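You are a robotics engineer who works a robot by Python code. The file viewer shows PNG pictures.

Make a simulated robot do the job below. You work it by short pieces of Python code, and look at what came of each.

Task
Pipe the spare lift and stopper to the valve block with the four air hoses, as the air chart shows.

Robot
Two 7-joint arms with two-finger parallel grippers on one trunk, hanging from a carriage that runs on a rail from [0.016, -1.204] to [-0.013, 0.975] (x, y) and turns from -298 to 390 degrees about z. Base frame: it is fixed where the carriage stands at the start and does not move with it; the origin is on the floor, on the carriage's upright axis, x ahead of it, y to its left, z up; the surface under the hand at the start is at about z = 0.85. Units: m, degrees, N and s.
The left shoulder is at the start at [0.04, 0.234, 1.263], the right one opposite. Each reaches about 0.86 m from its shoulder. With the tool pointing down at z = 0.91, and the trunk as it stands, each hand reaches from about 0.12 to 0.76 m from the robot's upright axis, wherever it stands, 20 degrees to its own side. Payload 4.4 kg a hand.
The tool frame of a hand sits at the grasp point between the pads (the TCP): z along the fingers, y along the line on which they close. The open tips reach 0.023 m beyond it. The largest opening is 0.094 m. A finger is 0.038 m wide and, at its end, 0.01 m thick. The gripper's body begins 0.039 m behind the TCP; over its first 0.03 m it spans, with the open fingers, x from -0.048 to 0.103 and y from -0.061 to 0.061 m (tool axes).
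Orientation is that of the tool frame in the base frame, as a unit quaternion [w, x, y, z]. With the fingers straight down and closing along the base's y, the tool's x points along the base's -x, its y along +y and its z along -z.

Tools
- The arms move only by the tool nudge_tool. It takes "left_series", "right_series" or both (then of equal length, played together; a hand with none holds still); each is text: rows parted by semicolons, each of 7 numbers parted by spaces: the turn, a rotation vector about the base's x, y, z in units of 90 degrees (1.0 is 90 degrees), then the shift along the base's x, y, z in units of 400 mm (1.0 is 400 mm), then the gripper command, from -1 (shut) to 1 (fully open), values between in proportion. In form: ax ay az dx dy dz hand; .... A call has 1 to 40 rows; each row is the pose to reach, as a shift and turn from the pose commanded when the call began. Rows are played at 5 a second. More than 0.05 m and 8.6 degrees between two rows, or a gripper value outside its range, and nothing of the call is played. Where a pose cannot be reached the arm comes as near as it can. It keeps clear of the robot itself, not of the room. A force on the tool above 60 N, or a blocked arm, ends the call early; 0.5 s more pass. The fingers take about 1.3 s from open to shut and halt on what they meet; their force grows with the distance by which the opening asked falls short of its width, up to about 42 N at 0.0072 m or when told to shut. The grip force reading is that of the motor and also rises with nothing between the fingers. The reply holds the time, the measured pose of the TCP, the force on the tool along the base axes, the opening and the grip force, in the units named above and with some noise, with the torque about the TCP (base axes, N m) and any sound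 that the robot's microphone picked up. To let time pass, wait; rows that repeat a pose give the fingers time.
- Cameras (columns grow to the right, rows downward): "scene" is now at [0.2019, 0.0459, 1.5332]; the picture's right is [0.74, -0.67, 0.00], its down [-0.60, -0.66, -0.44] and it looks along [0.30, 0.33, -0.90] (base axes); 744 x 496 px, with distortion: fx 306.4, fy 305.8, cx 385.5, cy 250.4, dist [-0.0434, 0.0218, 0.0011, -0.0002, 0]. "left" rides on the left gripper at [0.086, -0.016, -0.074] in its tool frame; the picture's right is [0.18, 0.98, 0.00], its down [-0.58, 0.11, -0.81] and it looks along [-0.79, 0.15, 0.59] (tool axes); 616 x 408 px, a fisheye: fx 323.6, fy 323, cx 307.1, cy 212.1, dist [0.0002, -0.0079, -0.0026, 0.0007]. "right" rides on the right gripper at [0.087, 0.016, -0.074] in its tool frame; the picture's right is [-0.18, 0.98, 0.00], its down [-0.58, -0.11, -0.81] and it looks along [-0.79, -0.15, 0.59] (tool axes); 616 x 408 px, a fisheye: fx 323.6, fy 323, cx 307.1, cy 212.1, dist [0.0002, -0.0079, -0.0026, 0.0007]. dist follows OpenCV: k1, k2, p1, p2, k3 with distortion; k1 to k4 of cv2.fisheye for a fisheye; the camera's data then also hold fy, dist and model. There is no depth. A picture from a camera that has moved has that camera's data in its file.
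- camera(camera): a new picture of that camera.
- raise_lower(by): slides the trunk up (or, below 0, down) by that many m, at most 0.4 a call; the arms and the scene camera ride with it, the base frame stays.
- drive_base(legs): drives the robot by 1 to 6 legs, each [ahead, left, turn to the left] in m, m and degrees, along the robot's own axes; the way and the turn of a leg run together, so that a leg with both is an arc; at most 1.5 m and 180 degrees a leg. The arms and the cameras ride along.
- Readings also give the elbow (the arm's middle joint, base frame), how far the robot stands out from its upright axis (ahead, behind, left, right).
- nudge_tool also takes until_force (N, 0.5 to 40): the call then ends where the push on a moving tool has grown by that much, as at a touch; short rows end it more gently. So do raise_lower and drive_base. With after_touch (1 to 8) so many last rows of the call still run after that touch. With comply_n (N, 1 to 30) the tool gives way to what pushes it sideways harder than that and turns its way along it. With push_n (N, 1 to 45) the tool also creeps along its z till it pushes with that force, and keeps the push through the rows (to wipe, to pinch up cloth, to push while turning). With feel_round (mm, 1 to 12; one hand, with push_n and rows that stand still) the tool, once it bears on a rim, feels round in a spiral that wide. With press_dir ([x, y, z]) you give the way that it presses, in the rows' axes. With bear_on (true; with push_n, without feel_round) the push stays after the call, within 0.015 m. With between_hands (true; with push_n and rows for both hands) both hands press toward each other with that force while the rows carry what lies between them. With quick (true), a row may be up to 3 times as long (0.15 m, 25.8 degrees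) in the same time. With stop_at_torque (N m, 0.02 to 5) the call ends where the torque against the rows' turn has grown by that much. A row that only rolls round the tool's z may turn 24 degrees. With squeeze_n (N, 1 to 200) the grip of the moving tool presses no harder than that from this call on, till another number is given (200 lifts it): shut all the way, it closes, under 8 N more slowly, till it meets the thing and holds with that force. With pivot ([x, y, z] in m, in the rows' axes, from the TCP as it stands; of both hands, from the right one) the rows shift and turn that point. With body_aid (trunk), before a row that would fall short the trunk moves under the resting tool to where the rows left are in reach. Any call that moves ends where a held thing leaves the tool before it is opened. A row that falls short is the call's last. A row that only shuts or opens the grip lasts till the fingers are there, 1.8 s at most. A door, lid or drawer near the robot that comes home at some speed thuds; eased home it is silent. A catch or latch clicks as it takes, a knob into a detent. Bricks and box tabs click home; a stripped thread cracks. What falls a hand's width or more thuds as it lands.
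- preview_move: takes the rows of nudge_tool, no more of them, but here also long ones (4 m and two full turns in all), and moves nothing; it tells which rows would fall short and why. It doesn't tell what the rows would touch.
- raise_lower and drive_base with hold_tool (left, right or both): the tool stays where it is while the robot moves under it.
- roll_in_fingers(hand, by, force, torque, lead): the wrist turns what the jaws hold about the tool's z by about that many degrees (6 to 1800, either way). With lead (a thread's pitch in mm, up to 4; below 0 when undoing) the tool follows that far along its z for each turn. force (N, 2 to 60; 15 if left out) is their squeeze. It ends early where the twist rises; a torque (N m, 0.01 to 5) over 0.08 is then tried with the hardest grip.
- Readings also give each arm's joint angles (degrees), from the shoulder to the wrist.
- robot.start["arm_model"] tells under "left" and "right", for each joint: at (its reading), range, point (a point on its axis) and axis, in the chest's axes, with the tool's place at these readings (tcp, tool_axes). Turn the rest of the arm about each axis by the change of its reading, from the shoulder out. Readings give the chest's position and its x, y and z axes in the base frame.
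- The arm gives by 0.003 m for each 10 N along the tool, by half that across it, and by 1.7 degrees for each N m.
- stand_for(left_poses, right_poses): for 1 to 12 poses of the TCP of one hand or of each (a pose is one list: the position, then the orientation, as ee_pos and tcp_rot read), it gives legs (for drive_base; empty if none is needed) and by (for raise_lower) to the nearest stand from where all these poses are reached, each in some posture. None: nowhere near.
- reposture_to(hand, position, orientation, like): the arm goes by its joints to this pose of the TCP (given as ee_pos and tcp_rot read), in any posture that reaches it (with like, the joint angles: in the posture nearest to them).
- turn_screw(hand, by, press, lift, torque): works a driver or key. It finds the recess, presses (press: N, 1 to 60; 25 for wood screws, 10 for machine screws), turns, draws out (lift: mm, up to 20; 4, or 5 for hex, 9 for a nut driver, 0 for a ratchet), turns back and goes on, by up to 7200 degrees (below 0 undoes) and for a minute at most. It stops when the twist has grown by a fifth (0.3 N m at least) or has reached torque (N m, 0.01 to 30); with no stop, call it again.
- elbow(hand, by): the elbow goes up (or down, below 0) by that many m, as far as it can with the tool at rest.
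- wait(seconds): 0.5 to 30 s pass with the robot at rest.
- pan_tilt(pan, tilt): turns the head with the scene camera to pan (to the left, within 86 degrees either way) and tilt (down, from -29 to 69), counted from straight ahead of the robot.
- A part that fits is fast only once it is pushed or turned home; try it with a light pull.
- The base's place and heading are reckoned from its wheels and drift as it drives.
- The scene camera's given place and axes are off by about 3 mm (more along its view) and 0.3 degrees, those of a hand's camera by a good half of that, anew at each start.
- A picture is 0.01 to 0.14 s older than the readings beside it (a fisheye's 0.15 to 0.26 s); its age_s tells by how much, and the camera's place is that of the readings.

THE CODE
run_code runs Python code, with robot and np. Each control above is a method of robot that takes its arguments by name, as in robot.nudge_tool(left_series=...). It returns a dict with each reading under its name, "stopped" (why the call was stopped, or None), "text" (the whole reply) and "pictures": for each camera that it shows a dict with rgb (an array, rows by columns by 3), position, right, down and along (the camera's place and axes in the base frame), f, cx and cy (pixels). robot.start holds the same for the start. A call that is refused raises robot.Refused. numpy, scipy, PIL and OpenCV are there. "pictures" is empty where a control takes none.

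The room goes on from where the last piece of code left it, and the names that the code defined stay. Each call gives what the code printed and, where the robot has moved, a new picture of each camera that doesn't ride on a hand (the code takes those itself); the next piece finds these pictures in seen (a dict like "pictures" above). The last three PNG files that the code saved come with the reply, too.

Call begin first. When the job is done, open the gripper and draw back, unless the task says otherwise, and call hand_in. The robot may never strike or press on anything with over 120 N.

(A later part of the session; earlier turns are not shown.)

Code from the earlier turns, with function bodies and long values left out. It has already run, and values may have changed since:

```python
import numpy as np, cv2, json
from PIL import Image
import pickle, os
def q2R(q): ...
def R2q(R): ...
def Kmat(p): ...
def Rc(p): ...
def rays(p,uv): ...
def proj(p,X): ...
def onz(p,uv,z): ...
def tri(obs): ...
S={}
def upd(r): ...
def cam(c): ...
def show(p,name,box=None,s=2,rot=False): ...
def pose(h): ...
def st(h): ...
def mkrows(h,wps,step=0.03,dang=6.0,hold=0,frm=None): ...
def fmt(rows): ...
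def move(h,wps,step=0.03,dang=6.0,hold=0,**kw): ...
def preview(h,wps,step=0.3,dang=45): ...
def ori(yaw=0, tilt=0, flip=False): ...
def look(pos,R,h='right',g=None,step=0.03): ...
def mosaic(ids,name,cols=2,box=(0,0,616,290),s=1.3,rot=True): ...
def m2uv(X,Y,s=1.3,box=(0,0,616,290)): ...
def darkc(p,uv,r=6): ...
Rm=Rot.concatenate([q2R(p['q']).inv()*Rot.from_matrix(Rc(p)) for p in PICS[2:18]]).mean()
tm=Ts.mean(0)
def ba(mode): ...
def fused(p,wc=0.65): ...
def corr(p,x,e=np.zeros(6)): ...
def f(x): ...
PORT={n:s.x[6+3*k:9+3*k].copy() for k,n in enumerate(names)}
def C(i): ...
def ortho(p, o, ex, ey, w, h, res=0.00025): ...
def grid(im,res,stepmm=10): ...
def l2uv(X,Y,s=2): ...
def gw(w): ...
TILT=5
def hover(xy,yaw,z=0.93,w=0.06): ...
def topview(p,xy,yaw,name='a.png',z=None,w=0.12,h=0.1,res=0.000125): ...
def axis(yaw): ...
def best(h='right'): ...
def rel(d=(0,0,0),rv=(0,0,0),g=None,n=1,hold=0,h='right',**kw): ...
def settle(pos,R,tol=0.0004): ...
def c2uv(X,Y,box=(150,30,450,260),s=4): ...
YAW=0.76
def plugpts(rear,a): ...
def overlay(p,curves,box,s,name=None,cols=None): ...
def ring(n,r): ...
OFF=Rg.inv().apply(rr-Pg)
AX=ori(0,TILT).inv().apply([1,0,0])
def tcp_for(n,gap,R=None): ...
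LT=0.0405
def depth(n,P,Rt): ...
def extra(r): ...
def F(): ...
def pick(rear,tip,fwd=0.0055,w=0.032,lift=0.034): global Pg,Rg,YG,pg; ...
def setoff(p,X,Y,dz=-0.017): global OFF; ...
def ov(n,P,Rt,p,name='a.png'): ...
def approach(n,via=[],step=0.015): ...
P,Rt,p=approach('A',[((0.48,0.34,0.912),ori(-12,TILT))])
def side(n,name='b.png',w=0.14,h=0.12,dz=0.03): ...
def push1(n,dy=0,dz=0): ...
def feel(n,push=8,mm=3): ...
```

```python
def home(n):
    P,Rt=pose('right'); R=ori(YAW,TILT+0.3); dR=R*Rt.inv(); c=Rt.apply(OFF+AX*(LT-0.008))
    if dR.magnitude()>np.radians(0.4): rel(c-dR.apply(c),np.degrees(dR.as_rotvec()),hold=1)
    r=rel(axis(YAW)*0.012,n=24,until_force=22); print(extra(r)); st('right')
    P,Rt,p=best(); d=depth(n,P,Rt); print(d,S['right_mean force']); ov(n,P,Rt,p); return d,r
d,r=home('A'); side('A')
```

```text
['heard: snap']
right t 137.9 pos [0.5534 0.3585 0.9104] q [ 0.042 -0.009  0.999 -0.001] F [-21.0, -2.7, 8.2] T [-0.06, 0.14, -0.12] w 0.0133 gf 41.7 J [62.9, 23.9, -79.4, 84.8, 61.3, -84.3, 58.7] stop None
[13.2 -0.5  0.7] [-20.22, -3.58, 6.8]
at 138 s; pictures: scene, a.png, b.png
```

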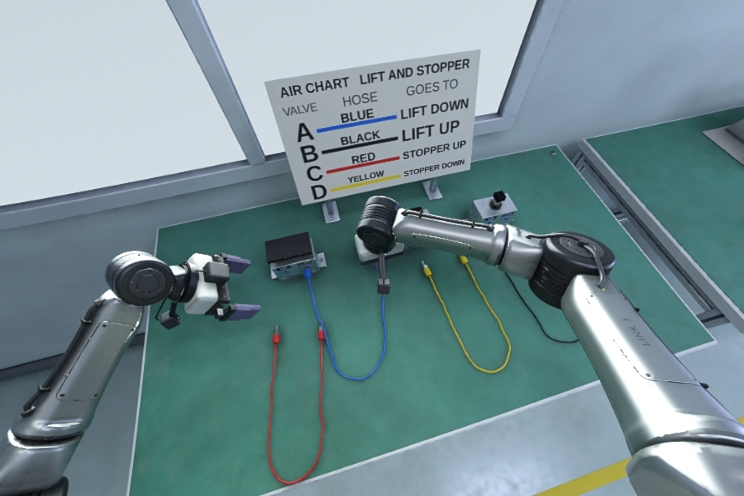

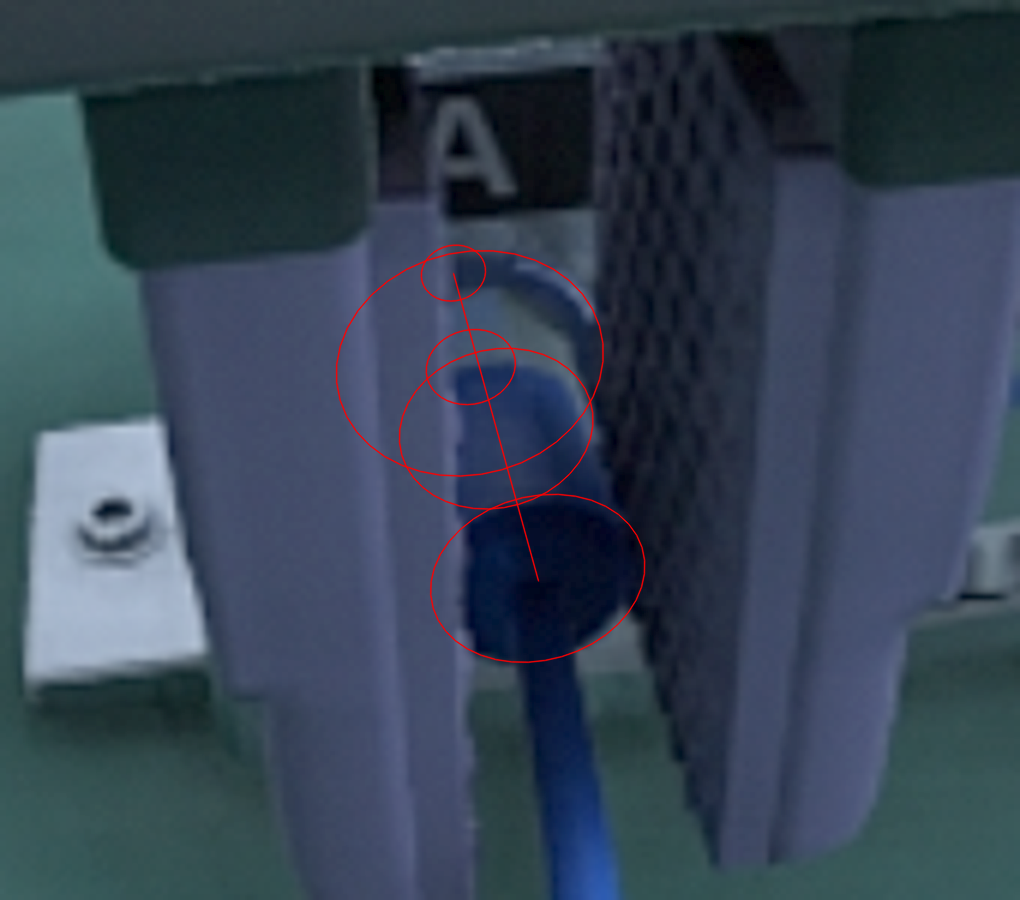

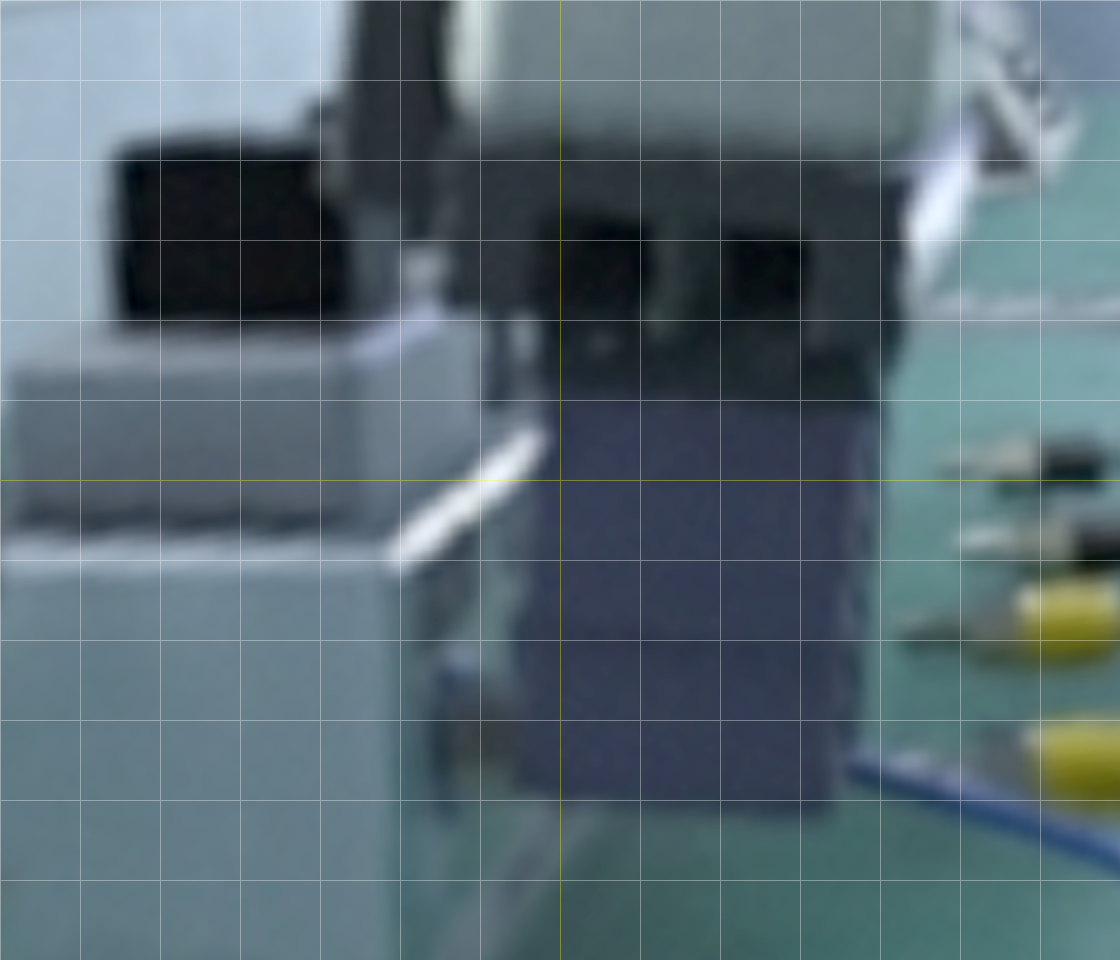

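```python
def release(n,w=0.026):
    f=F()@axis(YAW)
    for k in range(5):
        if f>3.8: break
        s=min(0.005,(5-f)*0.00033)
        r=rel(-axis(YAW)*s,n=3,hold=1); P,Rt,p=best(); f=np.array(S['right_mean force'])@axis(YAW); d=depth(n,P,Rt); print(d,S['right_mean force'],extra(r))
        if d[0]<12: print('NOT HELD'); return False
    r=rel(axis(YAW)*f*0.00038,n=2,hold=1); print('neutral',F())
    r=rel(g=gw(w),hold=2); st('right'); print(extra(r))
    P,Rt=pose('right')
    move('right',[(P+np.array([-0.004,0,0.02]),None),(P+np.array([-0.02,0,0.05]),None)],step=0.01)
    p=look(P+np.array([-0.02,0,0.06]),None,g=gw(0.06)); show(p,'a.png',None,2,rot=True)
    return True
def bench(name='c.png'):
    p=cam('scene')
    Image.fromarray(grid(ortho(p,(0.40,0.30,0.855),(0,-1,0),(-1,0,0),0.9,0.56,0.0007),0.0007,100)).save(name); return p
ok=release('A'); side('A')
if ok:
    move('right',[((0.45,0.2,1.05),None),((0.40,-0.15,1.1),None)]); upd(robot.wait(seconds=0.5)); sc=bench()
```

```text
[13.9 -0.5  0.9] [-7.4, -2.54, -0.1] []
[13.4 -0.9  0.6] [3.39, -0.55, -3.95] []
[12.6 -0.7  1.3] [2.87, -0.59, -1.33] []
[12.7 -0.7  1.3] [2.6, -0.4, -1.52] []
[12.6 -0.7  1.4] [5.51, -0.63, -4.01] []
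neutral [ 2.2  -1.14 -0.91]
right t 148.6 pos [0.5525 0.3598 0.9114] q [ 0.048 -0.007  0.999  0.003] F [-0.5, 0.1, -0.4] T [-0.02, -0.01, 0.0] w 0.0262 gf 0.0 J [62.3, 24.6, -79.3, 86.3, 60.4, -83.9, 59.6] stop None
[]
at 157 s; pictures: scene, a.png, b.png, c.png
```

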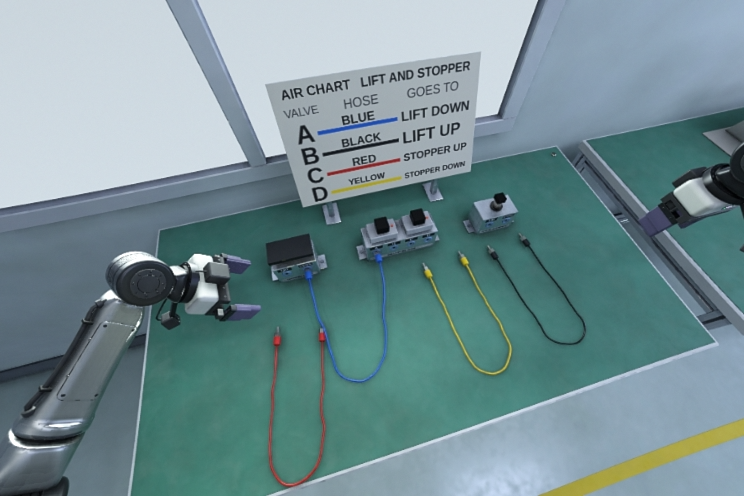

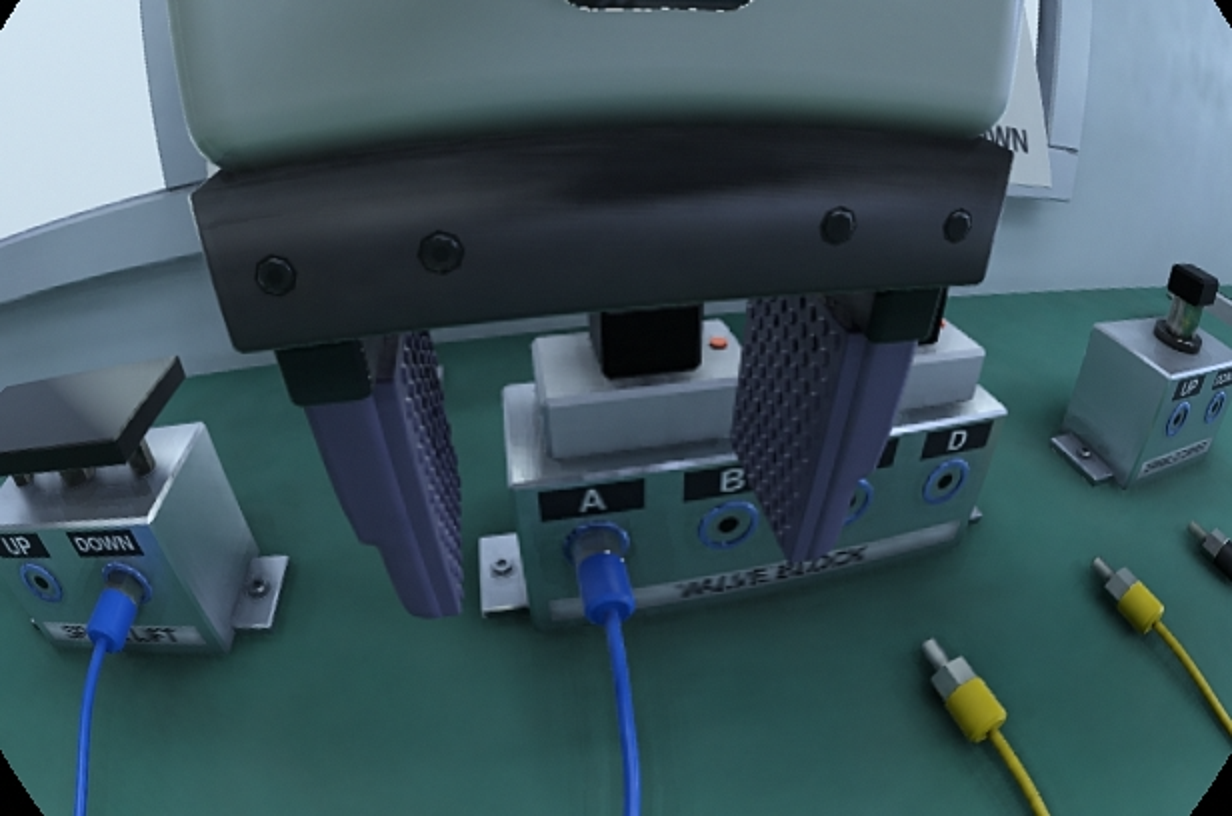

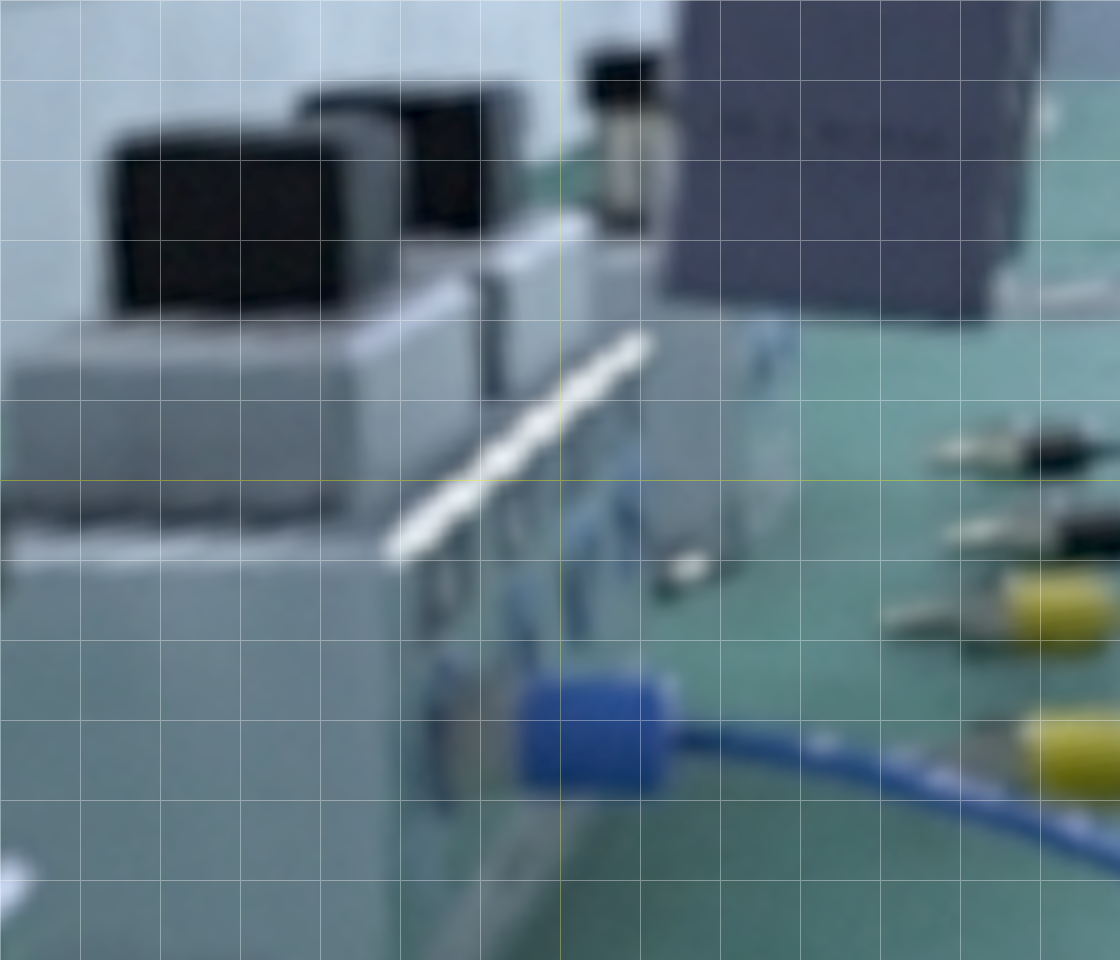

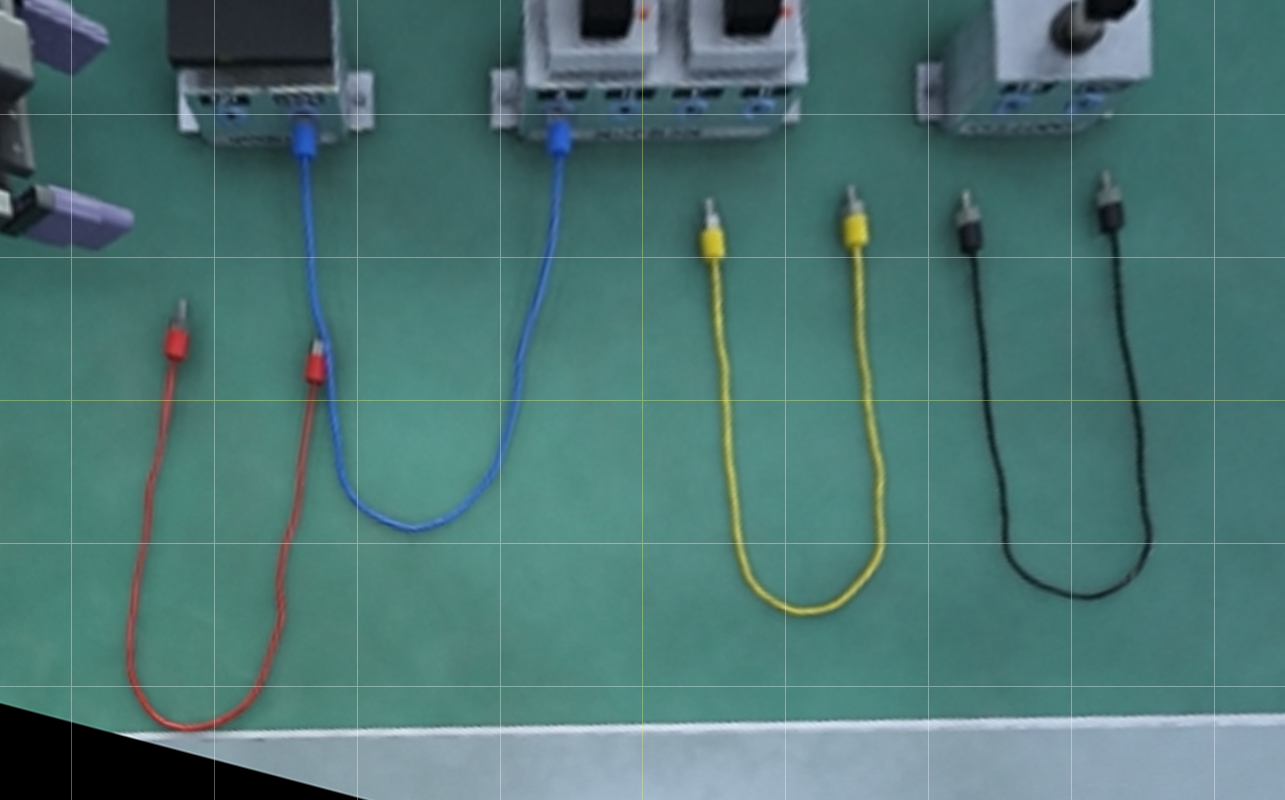

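```python
move('right',[((0.48,0.15,1.03),ori(3,TILT))])
p=hover((0.512,0.249),4); show(p,'b.png',None,2,rot=True)
bk=topview(p,(0.512,0.249),4)
```

```text
right t 161.5 pos [0.5136 0.2493 0.9306] q [ 0.043 -0.037  0.998  0.001] F [-0.5, -0.6, -0.2] T [-0.01, 0.01, -0.01] w 0.0602 gf 0.1 J [60.4, 41.9, -76.0, 101.2, 63.6, -85.0, 53.0] stop None
at 162 s; pictures: scene, b.png, a.png
```

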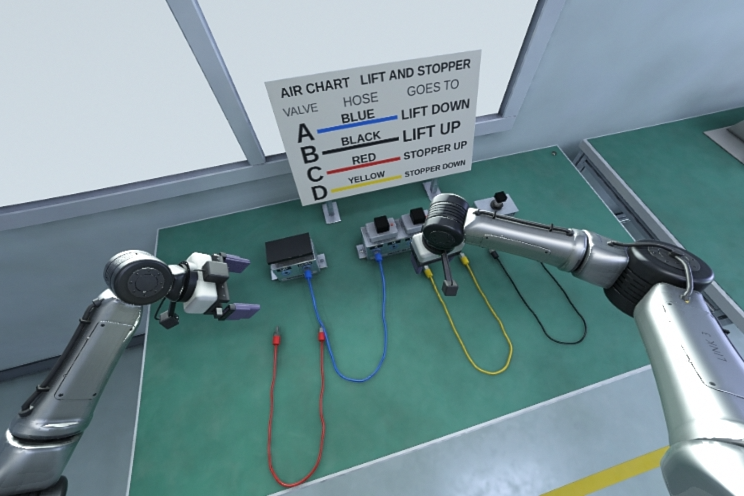

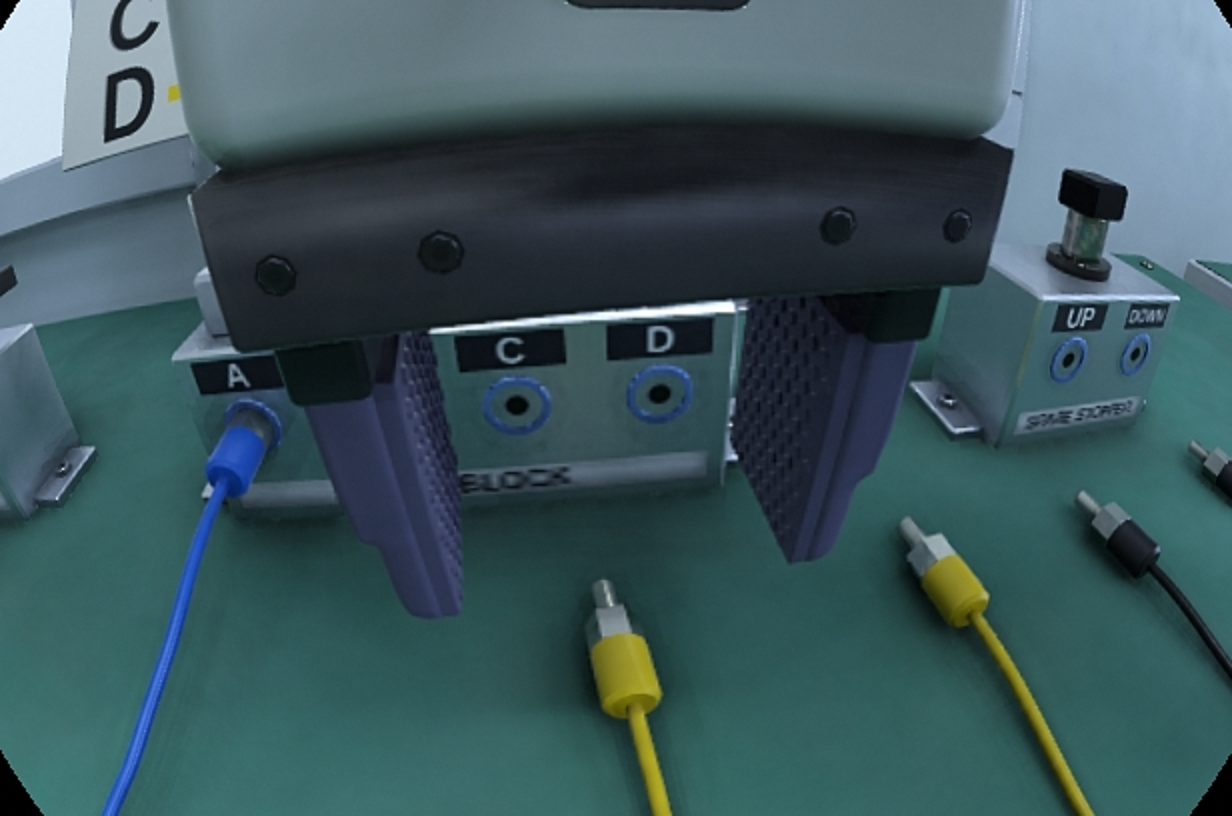

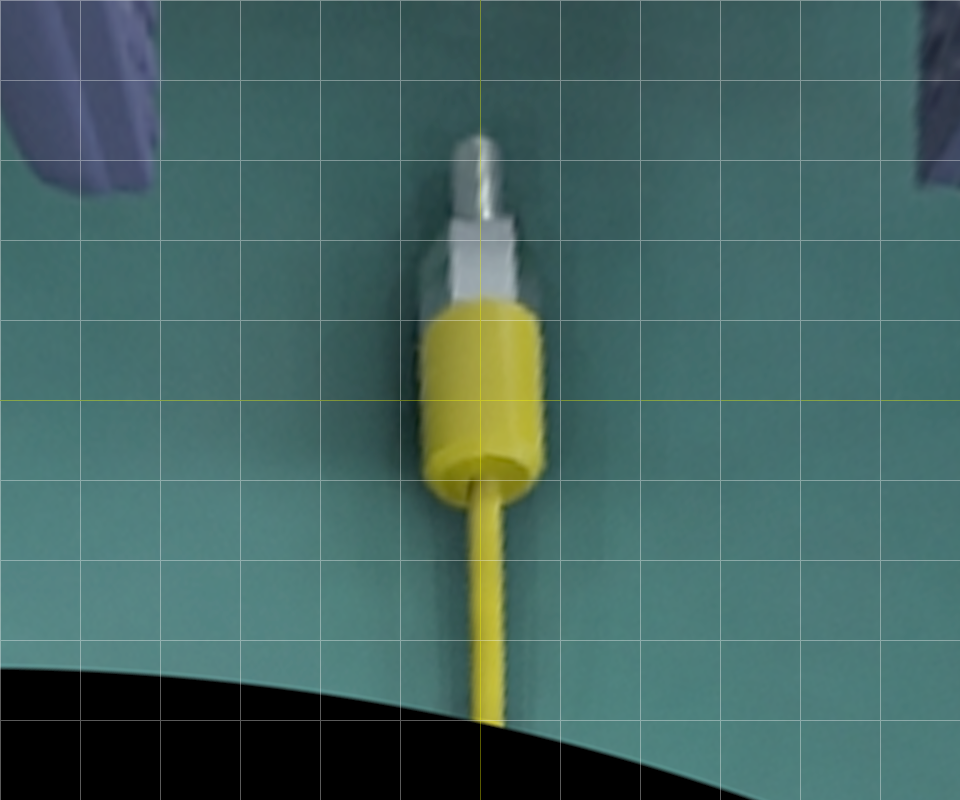

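```python
p=pick(bk(484,477),bk(477,152),fwd=0.0065)
```

```text
yaw 5.2 len 40.6 [0.5024 0.2478 0.8577]
err mm [-0.9  0.   0.1] deg [ 0.05 -0.14 -0.16]
 -> mm [-0.3  1.2  0.2] [ 0.   -0.06 -0.04]
STOPPED: stopped in row 13 (right hand): the force on the tool changed by as much as was asked; the commanded pose now lies on the row's line, as far along as the tool got
touch [0.4968 0.2461 0.8744] [ 0.8136 -1.1466 -9.561 ] [0.11, -0.04, 0.41]
right t 171.9 pos [0.4953 0.247  0.8742] q [ 0.044 -0.045  0.998  0.005] F [0.5, -0.8, 0.0] T [-0.03, -0.04, 0.0] w 0.0131 gf 41.9 J [55.3, 42.1, -78.5, 99.8, 59.1, -78.8, 52.3] stop None
right t 173.6 pos [0.496  0.2455 0.9088] q [ 0.044 -0.045  0.998  0.005] F [0.5, 0.2, 0.2] T [0.02, -0.01, -0.01] w 0.0131 gf 42.4 J [57.6, 43.2, -76.8, 102.9, 61.4, -82.3, 53.0] stop None
at 174 s; pictures: scene, a.png
```

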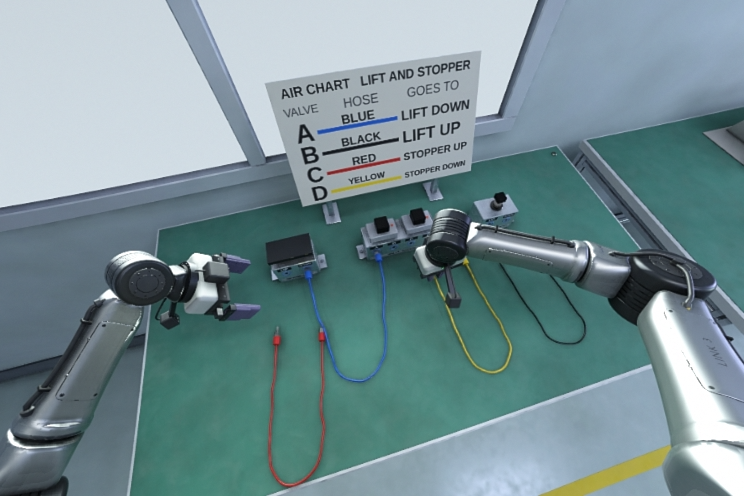

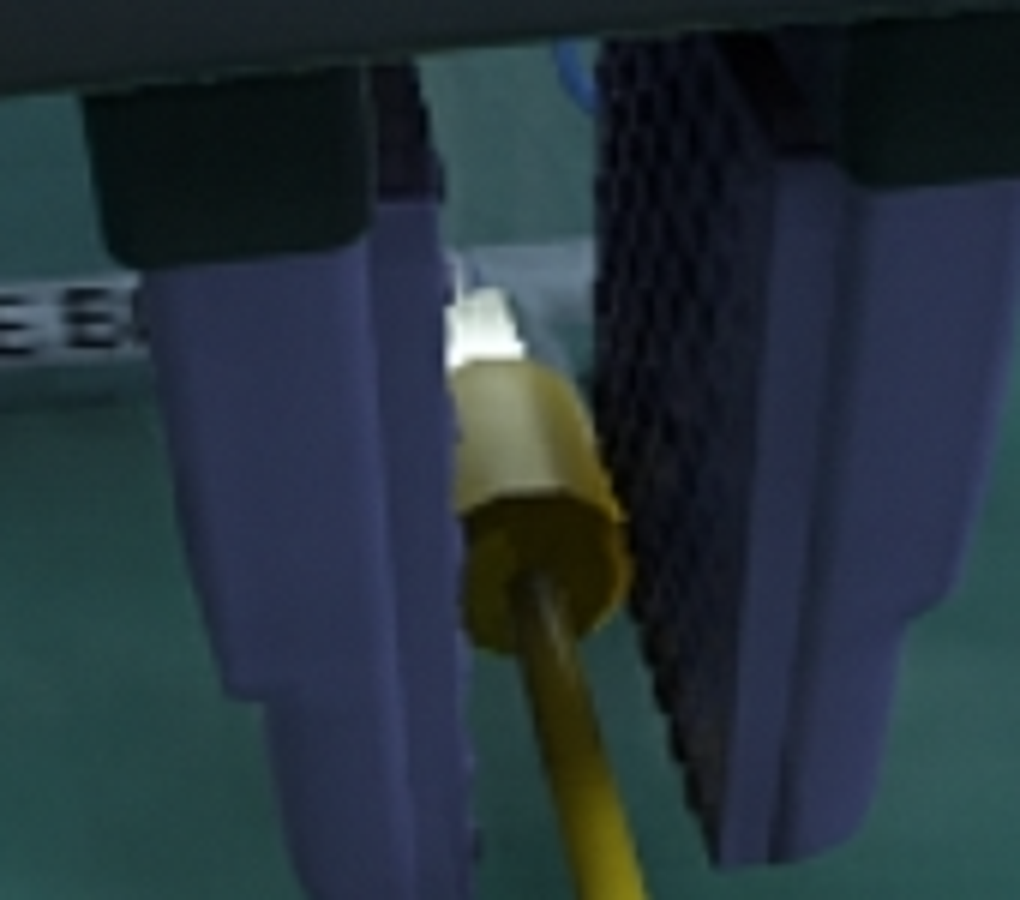

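```python
setoff(p,536,573,-0.0176)
P,Rt,p=approach('D')
```

```text
rear in hand mm [  6.59    -0.0933 -17.6   ]
err mm [ 2.  -1.6  1.3] deg [ 0.1   0.27 -0.07]
 -> mm [0.5 0.7 0.7] [-0.01 -0.14 -0.02]
right t 177.8 pos [0.5355 0.227  0.9088] q [ 0.043 -0.007  0.999  0.   ] F [0.2, -0.2, -0.6] T [0.03, -0.04, 0.02] w 0.0131 gf 42.0 J [58.8, 41.5, -75.2, 94.2, 62.9, -82.1, 50.5] stop None
[-4.5 -0.7 -0.8]
at 178 s; pictures: scene, a.png
```

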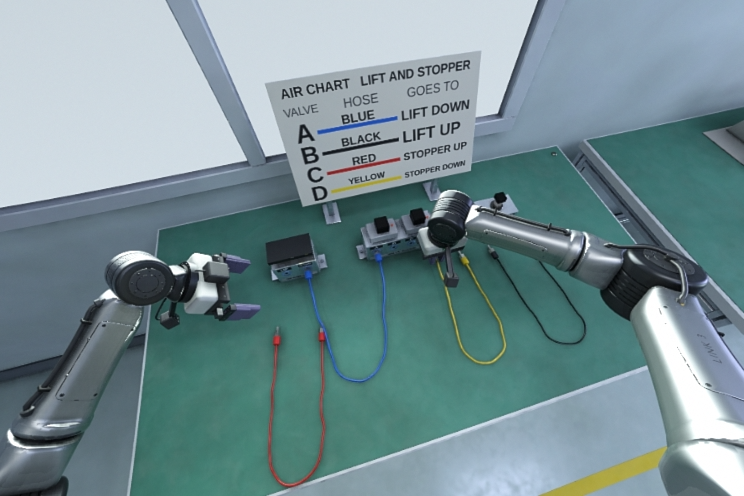

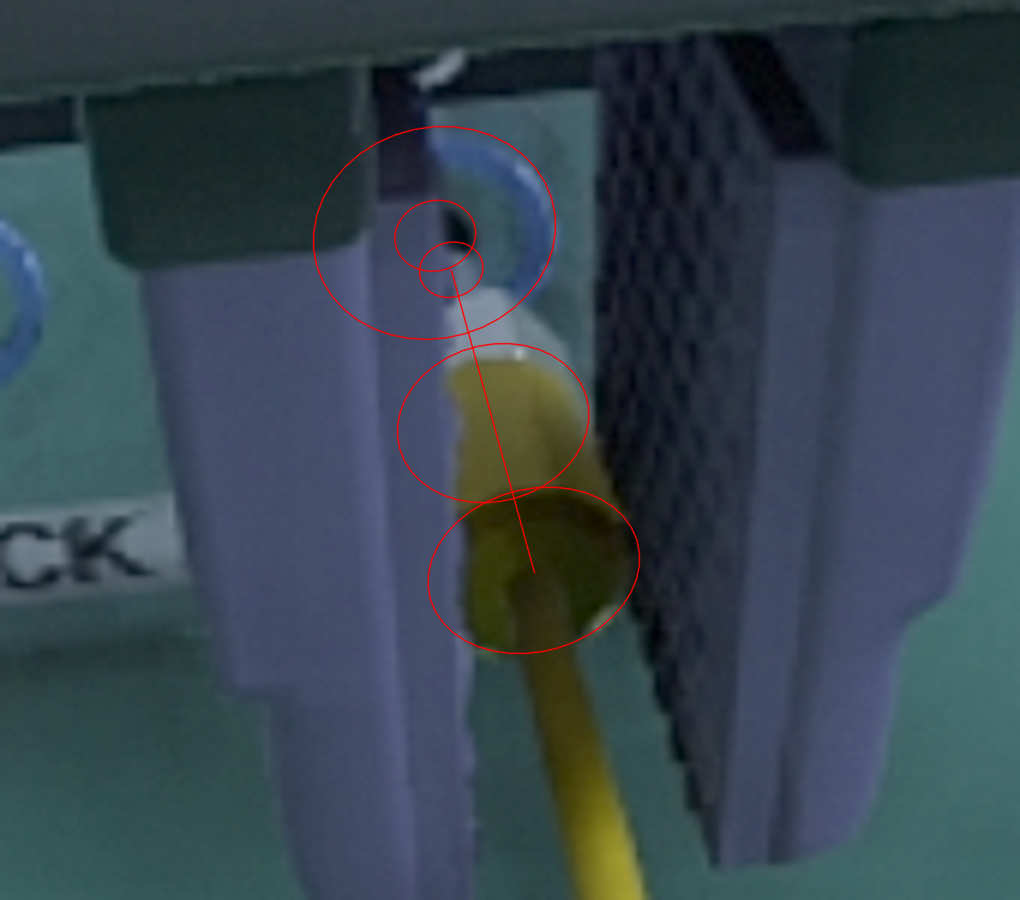

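```python
def insert(n,dy,dz):
    d=push1(n,dy,dz)
    if d[0]<6: d=feel(n)
    if d[0]<6: print('not in'); return False
    d,r=home(n)
    return 'snap' in r['text'] and d[0]>12
ok=insert('D',0.0005,0.0007); print(ok)
```

```text
STOPPED: stopped in row 23 (right hand): the force on the tool changed by as much as was asked; the commanded pose now lies on the row's line, as far along as the tool got
right t 183.7 pos [0.5483 0.2267 0.9103] q [ 0.041 -0.007  0.999  0.   ] F [-3.2, 1.1, 0.2] T [-0.01, 0.06, 0.0] w 0.0131 gf 42.3 J [59.5, 40.0, -74.8, 91.2, 63.3, -82.1, 48.6] stop stopped in row 23 (right hand): the force on the tool changed by as much as was asked; the commanded pose now lies on the row's line, as far along as the tool got
[ 8.7 -0.3  0.3] [-2.04, 0.3, -0.54] 
['heard: snap']
right t 189.7 pos [0.5547 0.2272 0.9096] q [ 0.044 -0.007  0.999  0.001] F [-17.0, -0.5, 6.1] T [-0.01, 0.1, 0.0] w 0.0131 gf 42.4 J [59.7, 39.4, -74.6, 89.7, 63.3, -81.8, 47.8] stop None
[14.2 -0.7  0.6] [-17.49, -0.1, 5.9]
True
at 190 s; pictures: scene, a.png
```

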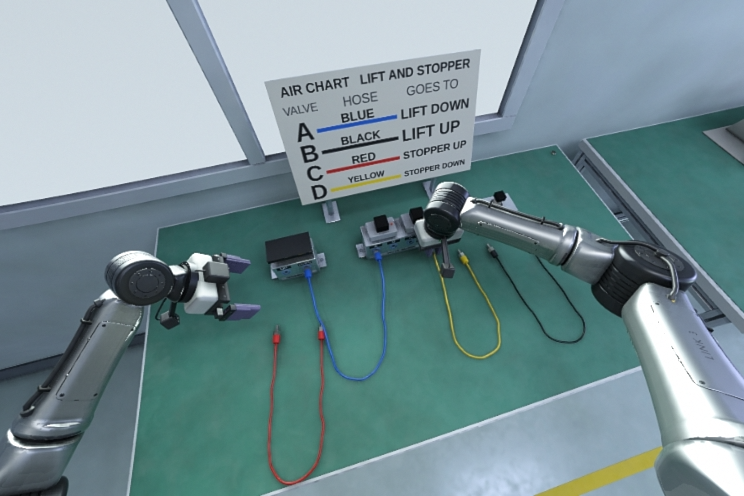

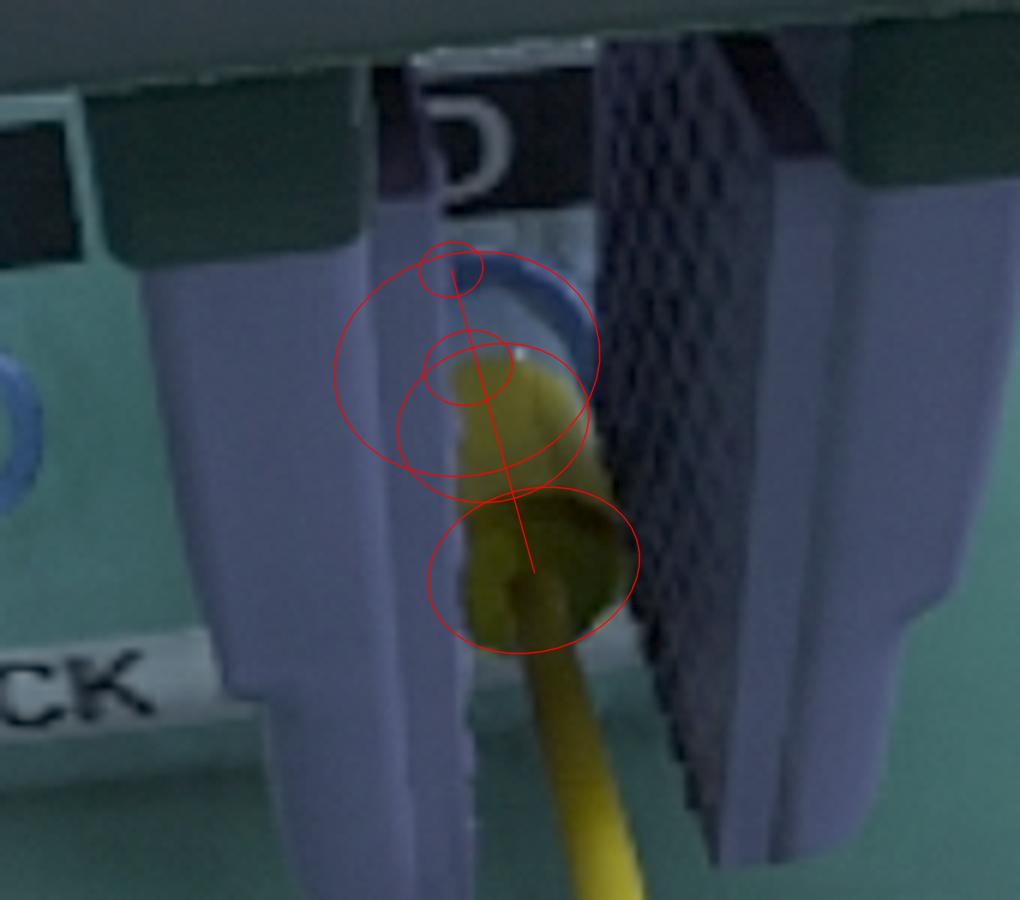

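```python
ok=release('D')
if ok:
    os.replace('a.png','b.png')
    p=hover((0.517,0.067),8); bk=topview(p,(0.517,0.067),8)
```

```text
[14.  -0.9 -0.4] [-6.38, 0.75, 0.31] []
[14.7 -0.4  0.7] [3.33, 0.01, -3.88] []
[14.4 -0.2  1.2] [4.44, -0.45, -1.7] []
neutral [-1.04 -1.65  0.13]
right t 197.3 pos [0.5538 0.2285 0.9102] q [ 0.049 -0.005  0.999  0.002] F [-0.4, 0.5, 0.4] T [-0.04, -0.03, 0.01] w 0.0261 gf 0.2 J [59.3, 39.6, -74.5, 90.5, 62.6, -81.6, 48.6] stop None
[]
right t 202.8 pos [0.5128 0.0671 0.9295] q [ 0.043 -0.069  0.997 -0.002] F [0.2, 0.4, -0.5] T [-0.05, -0.02, 0.01] w 0.0604 gf 0.1 J [56.8, 59.8, -71.4, 95.5, 70.1, -76.9, 27.1] stop None
at 203 s; pictures: scene, b.png, a.png
```

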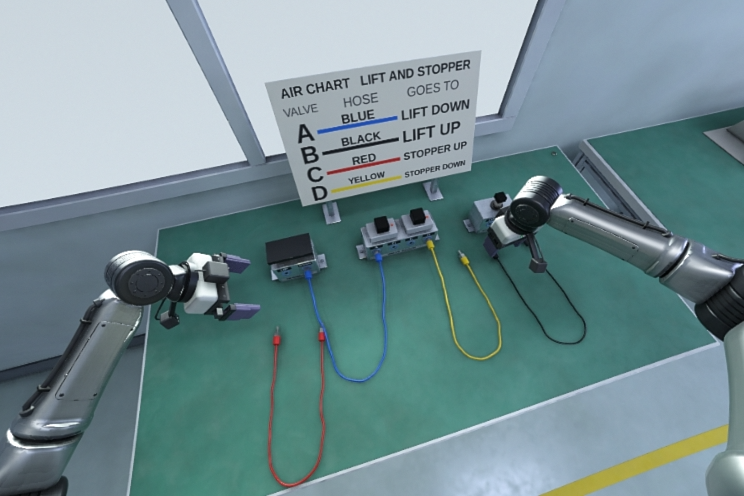

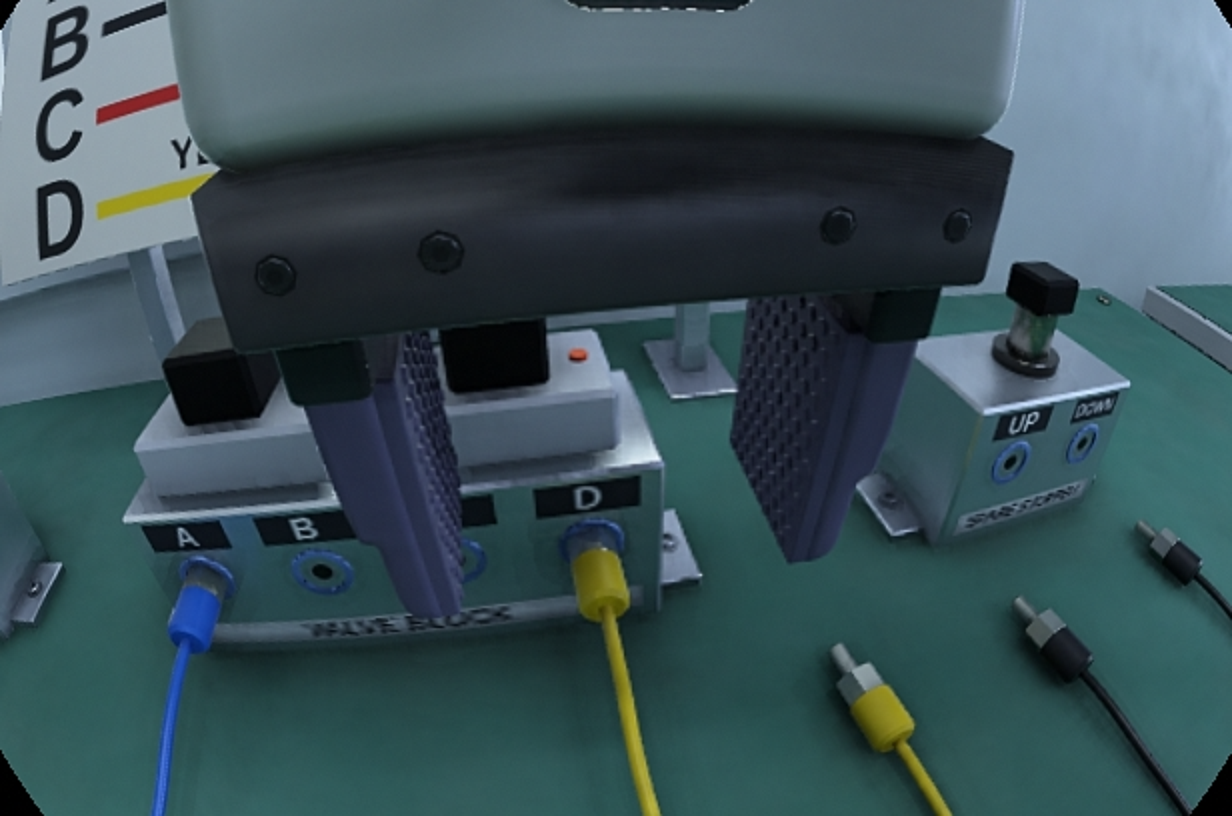

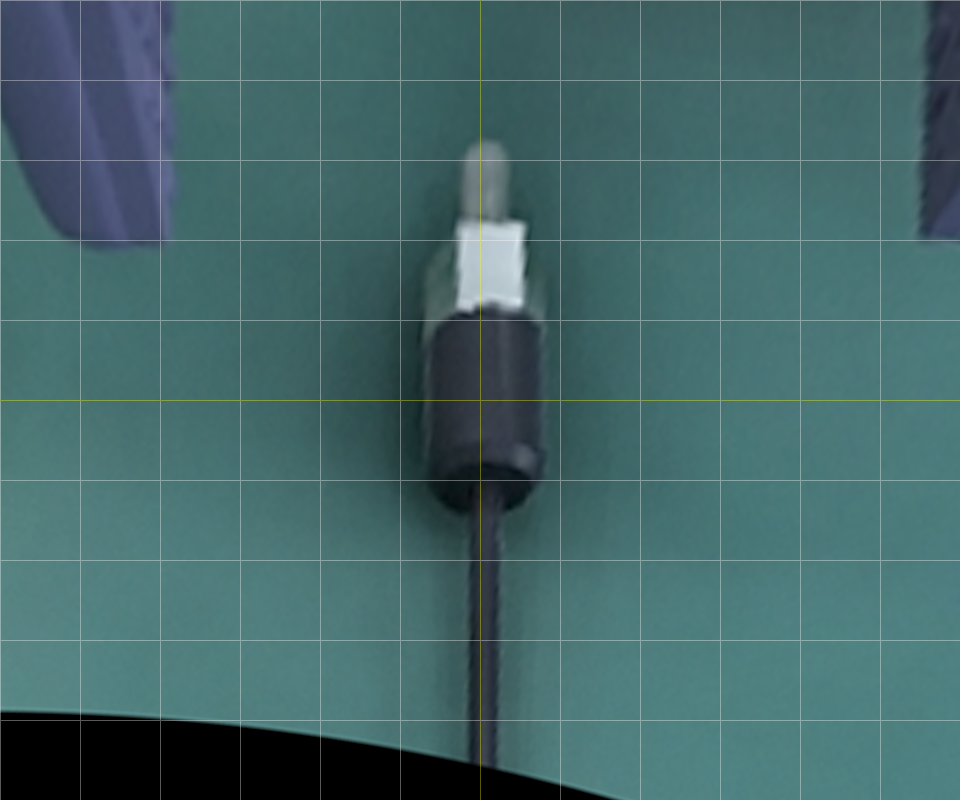

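```python
move('left',[((0.46,0.78,1.05),ori(-80,30))])
p=pick(bk(485,483),bk(485,157),fwd=0.005)
if p is not None:
    r=move('right',[((0.48,0.10,0.97),ori(12,TILT)),((0.46,0.28,0.97),ori(20,TILT))],step=0.015,hold=1); st('right'); sc=bench()
```

```text
yaw 8.0 len 40.7 [0.5068 0.0649 0.8577]
err mm [ 0.8 -0.6  0.5] deg [-0.33 -0.09 -0.11]
 -> mm [-1.3 -0.6  0.6] [0.28 0.23 0.31]
STOPPED: stopped in row 15 (right hand): the force on the tool changed by as much as was asked; the commanded pose now lies on the row's line, as far along as the tool got
touch [0.5031 0.0639 0.8752] [ 1.1993 -0.3647 -8.8012] [0.3, 0.32, 0.47]
right t 215.2 pos [0.502  0.0645 0.8756] q [ 0.046 -0.067  0.997  0.   ] F [0.5, -0.1, -0.4] T [0.0, 0.0, 0.0] w 0.0135 gf 41.8 J [52.4, 58.9, -73.9, 93.0, 67.2, -70.0, 27.3] stop None
right t 216.9 pos [0.5008 0.0646 0.9095] q [ 0.045 -0.067  0.997  0.   ] F [-0.1, 0.0, -0.2] T [-0.04, -0.01, 0.0] w 0.0135 gf 41.8 J [54.5, 60.7, -72.4, 96.4, 68.9, -73.8, 28.0] stop None
right t 221.0 pos [0.4615 0.2804 0.9698] q [ 0.043 -0.173  0.984  0.009] F [0.1, -0.6, 1.0] T [-0.02, -0.04, 0.0] w 0.0135 gf 42.2 J [60.2, 43.0, -74.2, 113.8, 64.8, -90.1, 47.1] stop None
at 221 s; pictures: scene, a.png, c.png
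```

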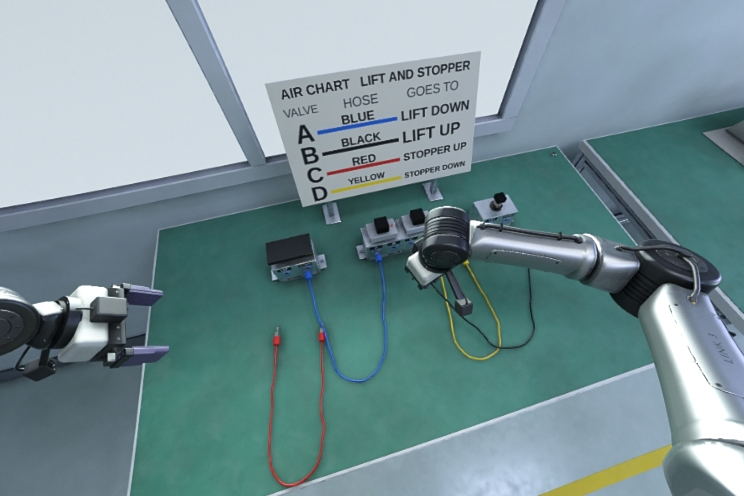

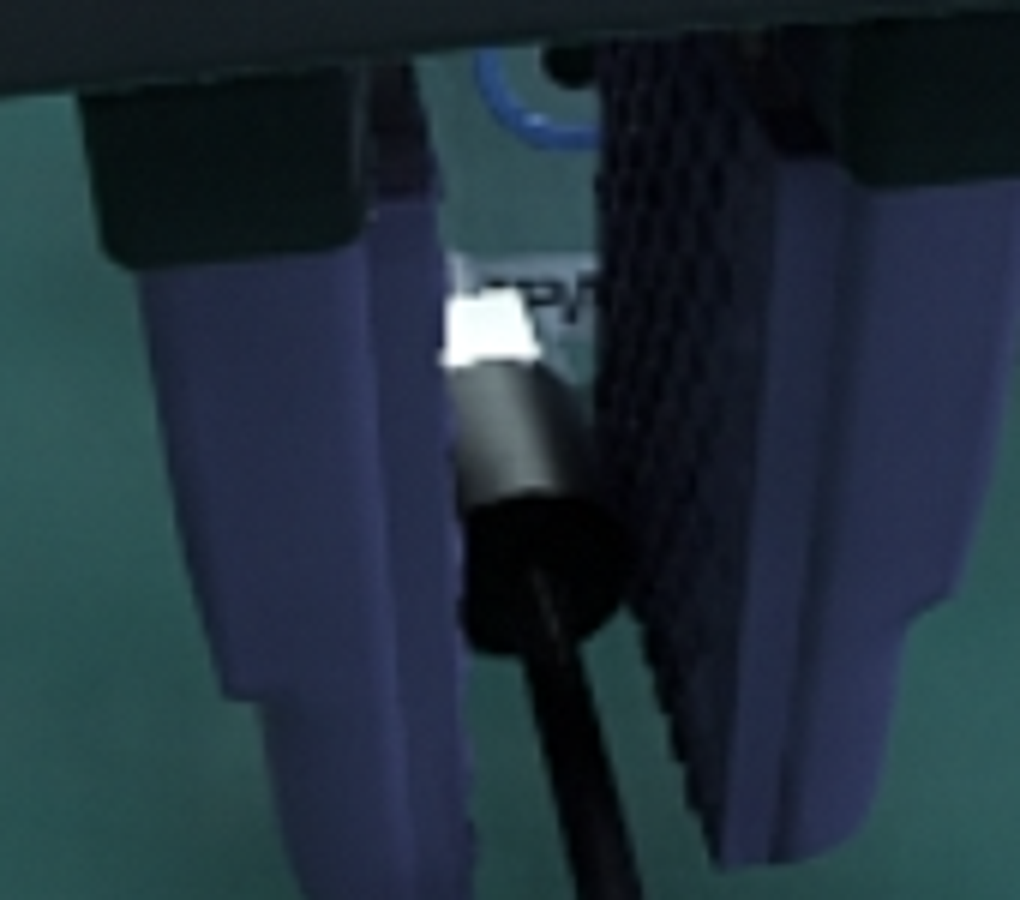

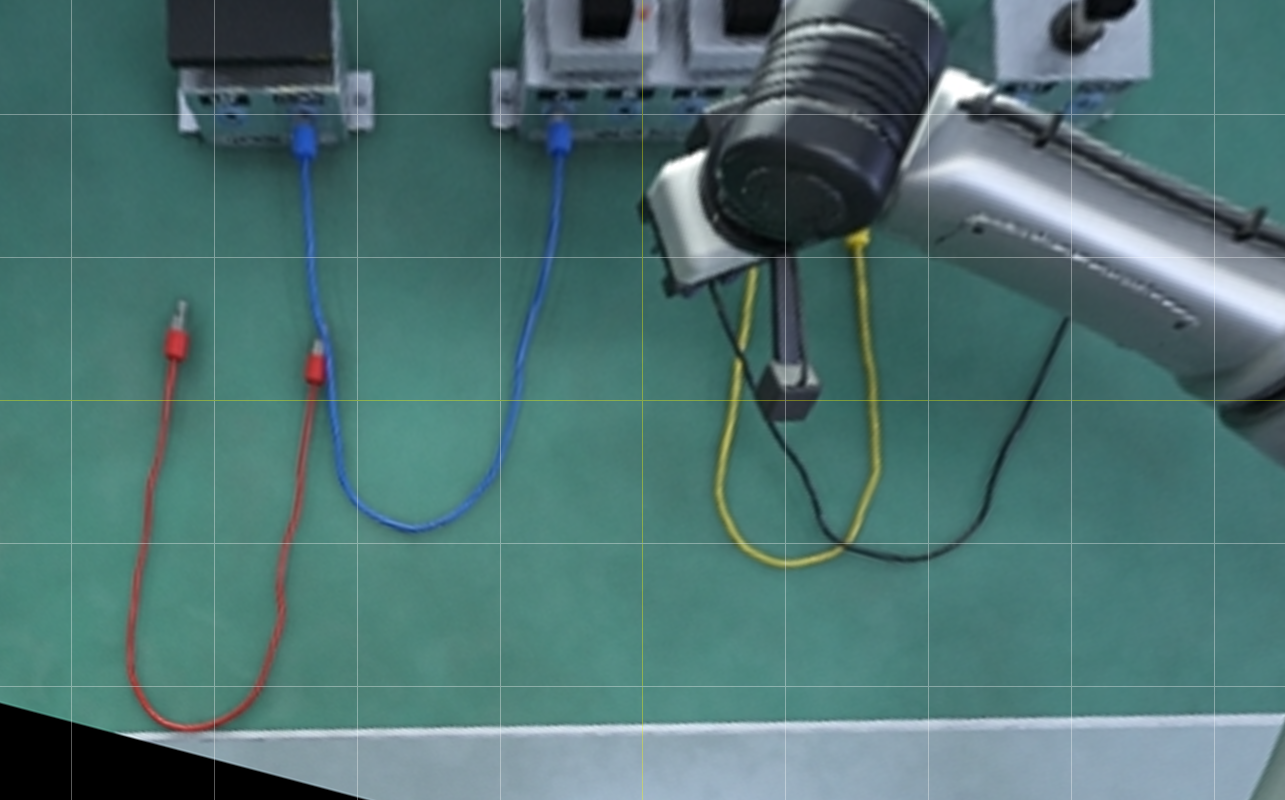

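```python
def park(xy,yaw,z0=0.97):
    R=ori(yaw,TILT)
    r=move('right',[((xy[0],xy[1],z0),R),((xy[0],xy[1],0.89),R)],step=0.012,hold=1); st('right')
    r=rel((0,0,-0.018),n=18,until_force=2); P,Rt,p=best(); print(P,S['right_mean force'])
    show(p,'b.png',None,2,rot=True)
    if P[2]>0.879: print('HIGH'); return False
    r=rel(g=gw(0.032),hold=2); print(extra(r))
    move('right',[(P+np.array([0,0,0.055]),None)],step=0.01)
    p=look(P+np.array([0,0,0.075]),None,g=gw(0.06)); show(p,'b.png',None,2,rot=True)
    return True
ok=park((0.465,0.435),28)
if ok:
    move('right',[((0.45,0.3,1.05),ori(0,TILT)),((0.40,-0.15,1.1),None)]); upd(robot.wait(seconds=0.5)); sc=bench()
```

```text
right t 225.4 pos [0.4635 0.4348 0.8901] q [ 0.041 -0.244  0.969  0.01 ] F [-0.8, -0.7, -1.4] T [0.0, 0.01, 0.01] w 0.0135 gf 42.4 J [58.0, 20.0, -82.7, 96.8, 56.4, -86.0, 47.0] stop None
STOPPED: stopped in row 18 (right hand): the force on the tool changed by as much as was asked; the commanded pose now lies on the row's line, as far along as the tool got
[0.4642 0.4341 0.8757] [-0.13, 0.38, 0.69]
[]
at 240 s; pictures: scene, b.png, c.png
```

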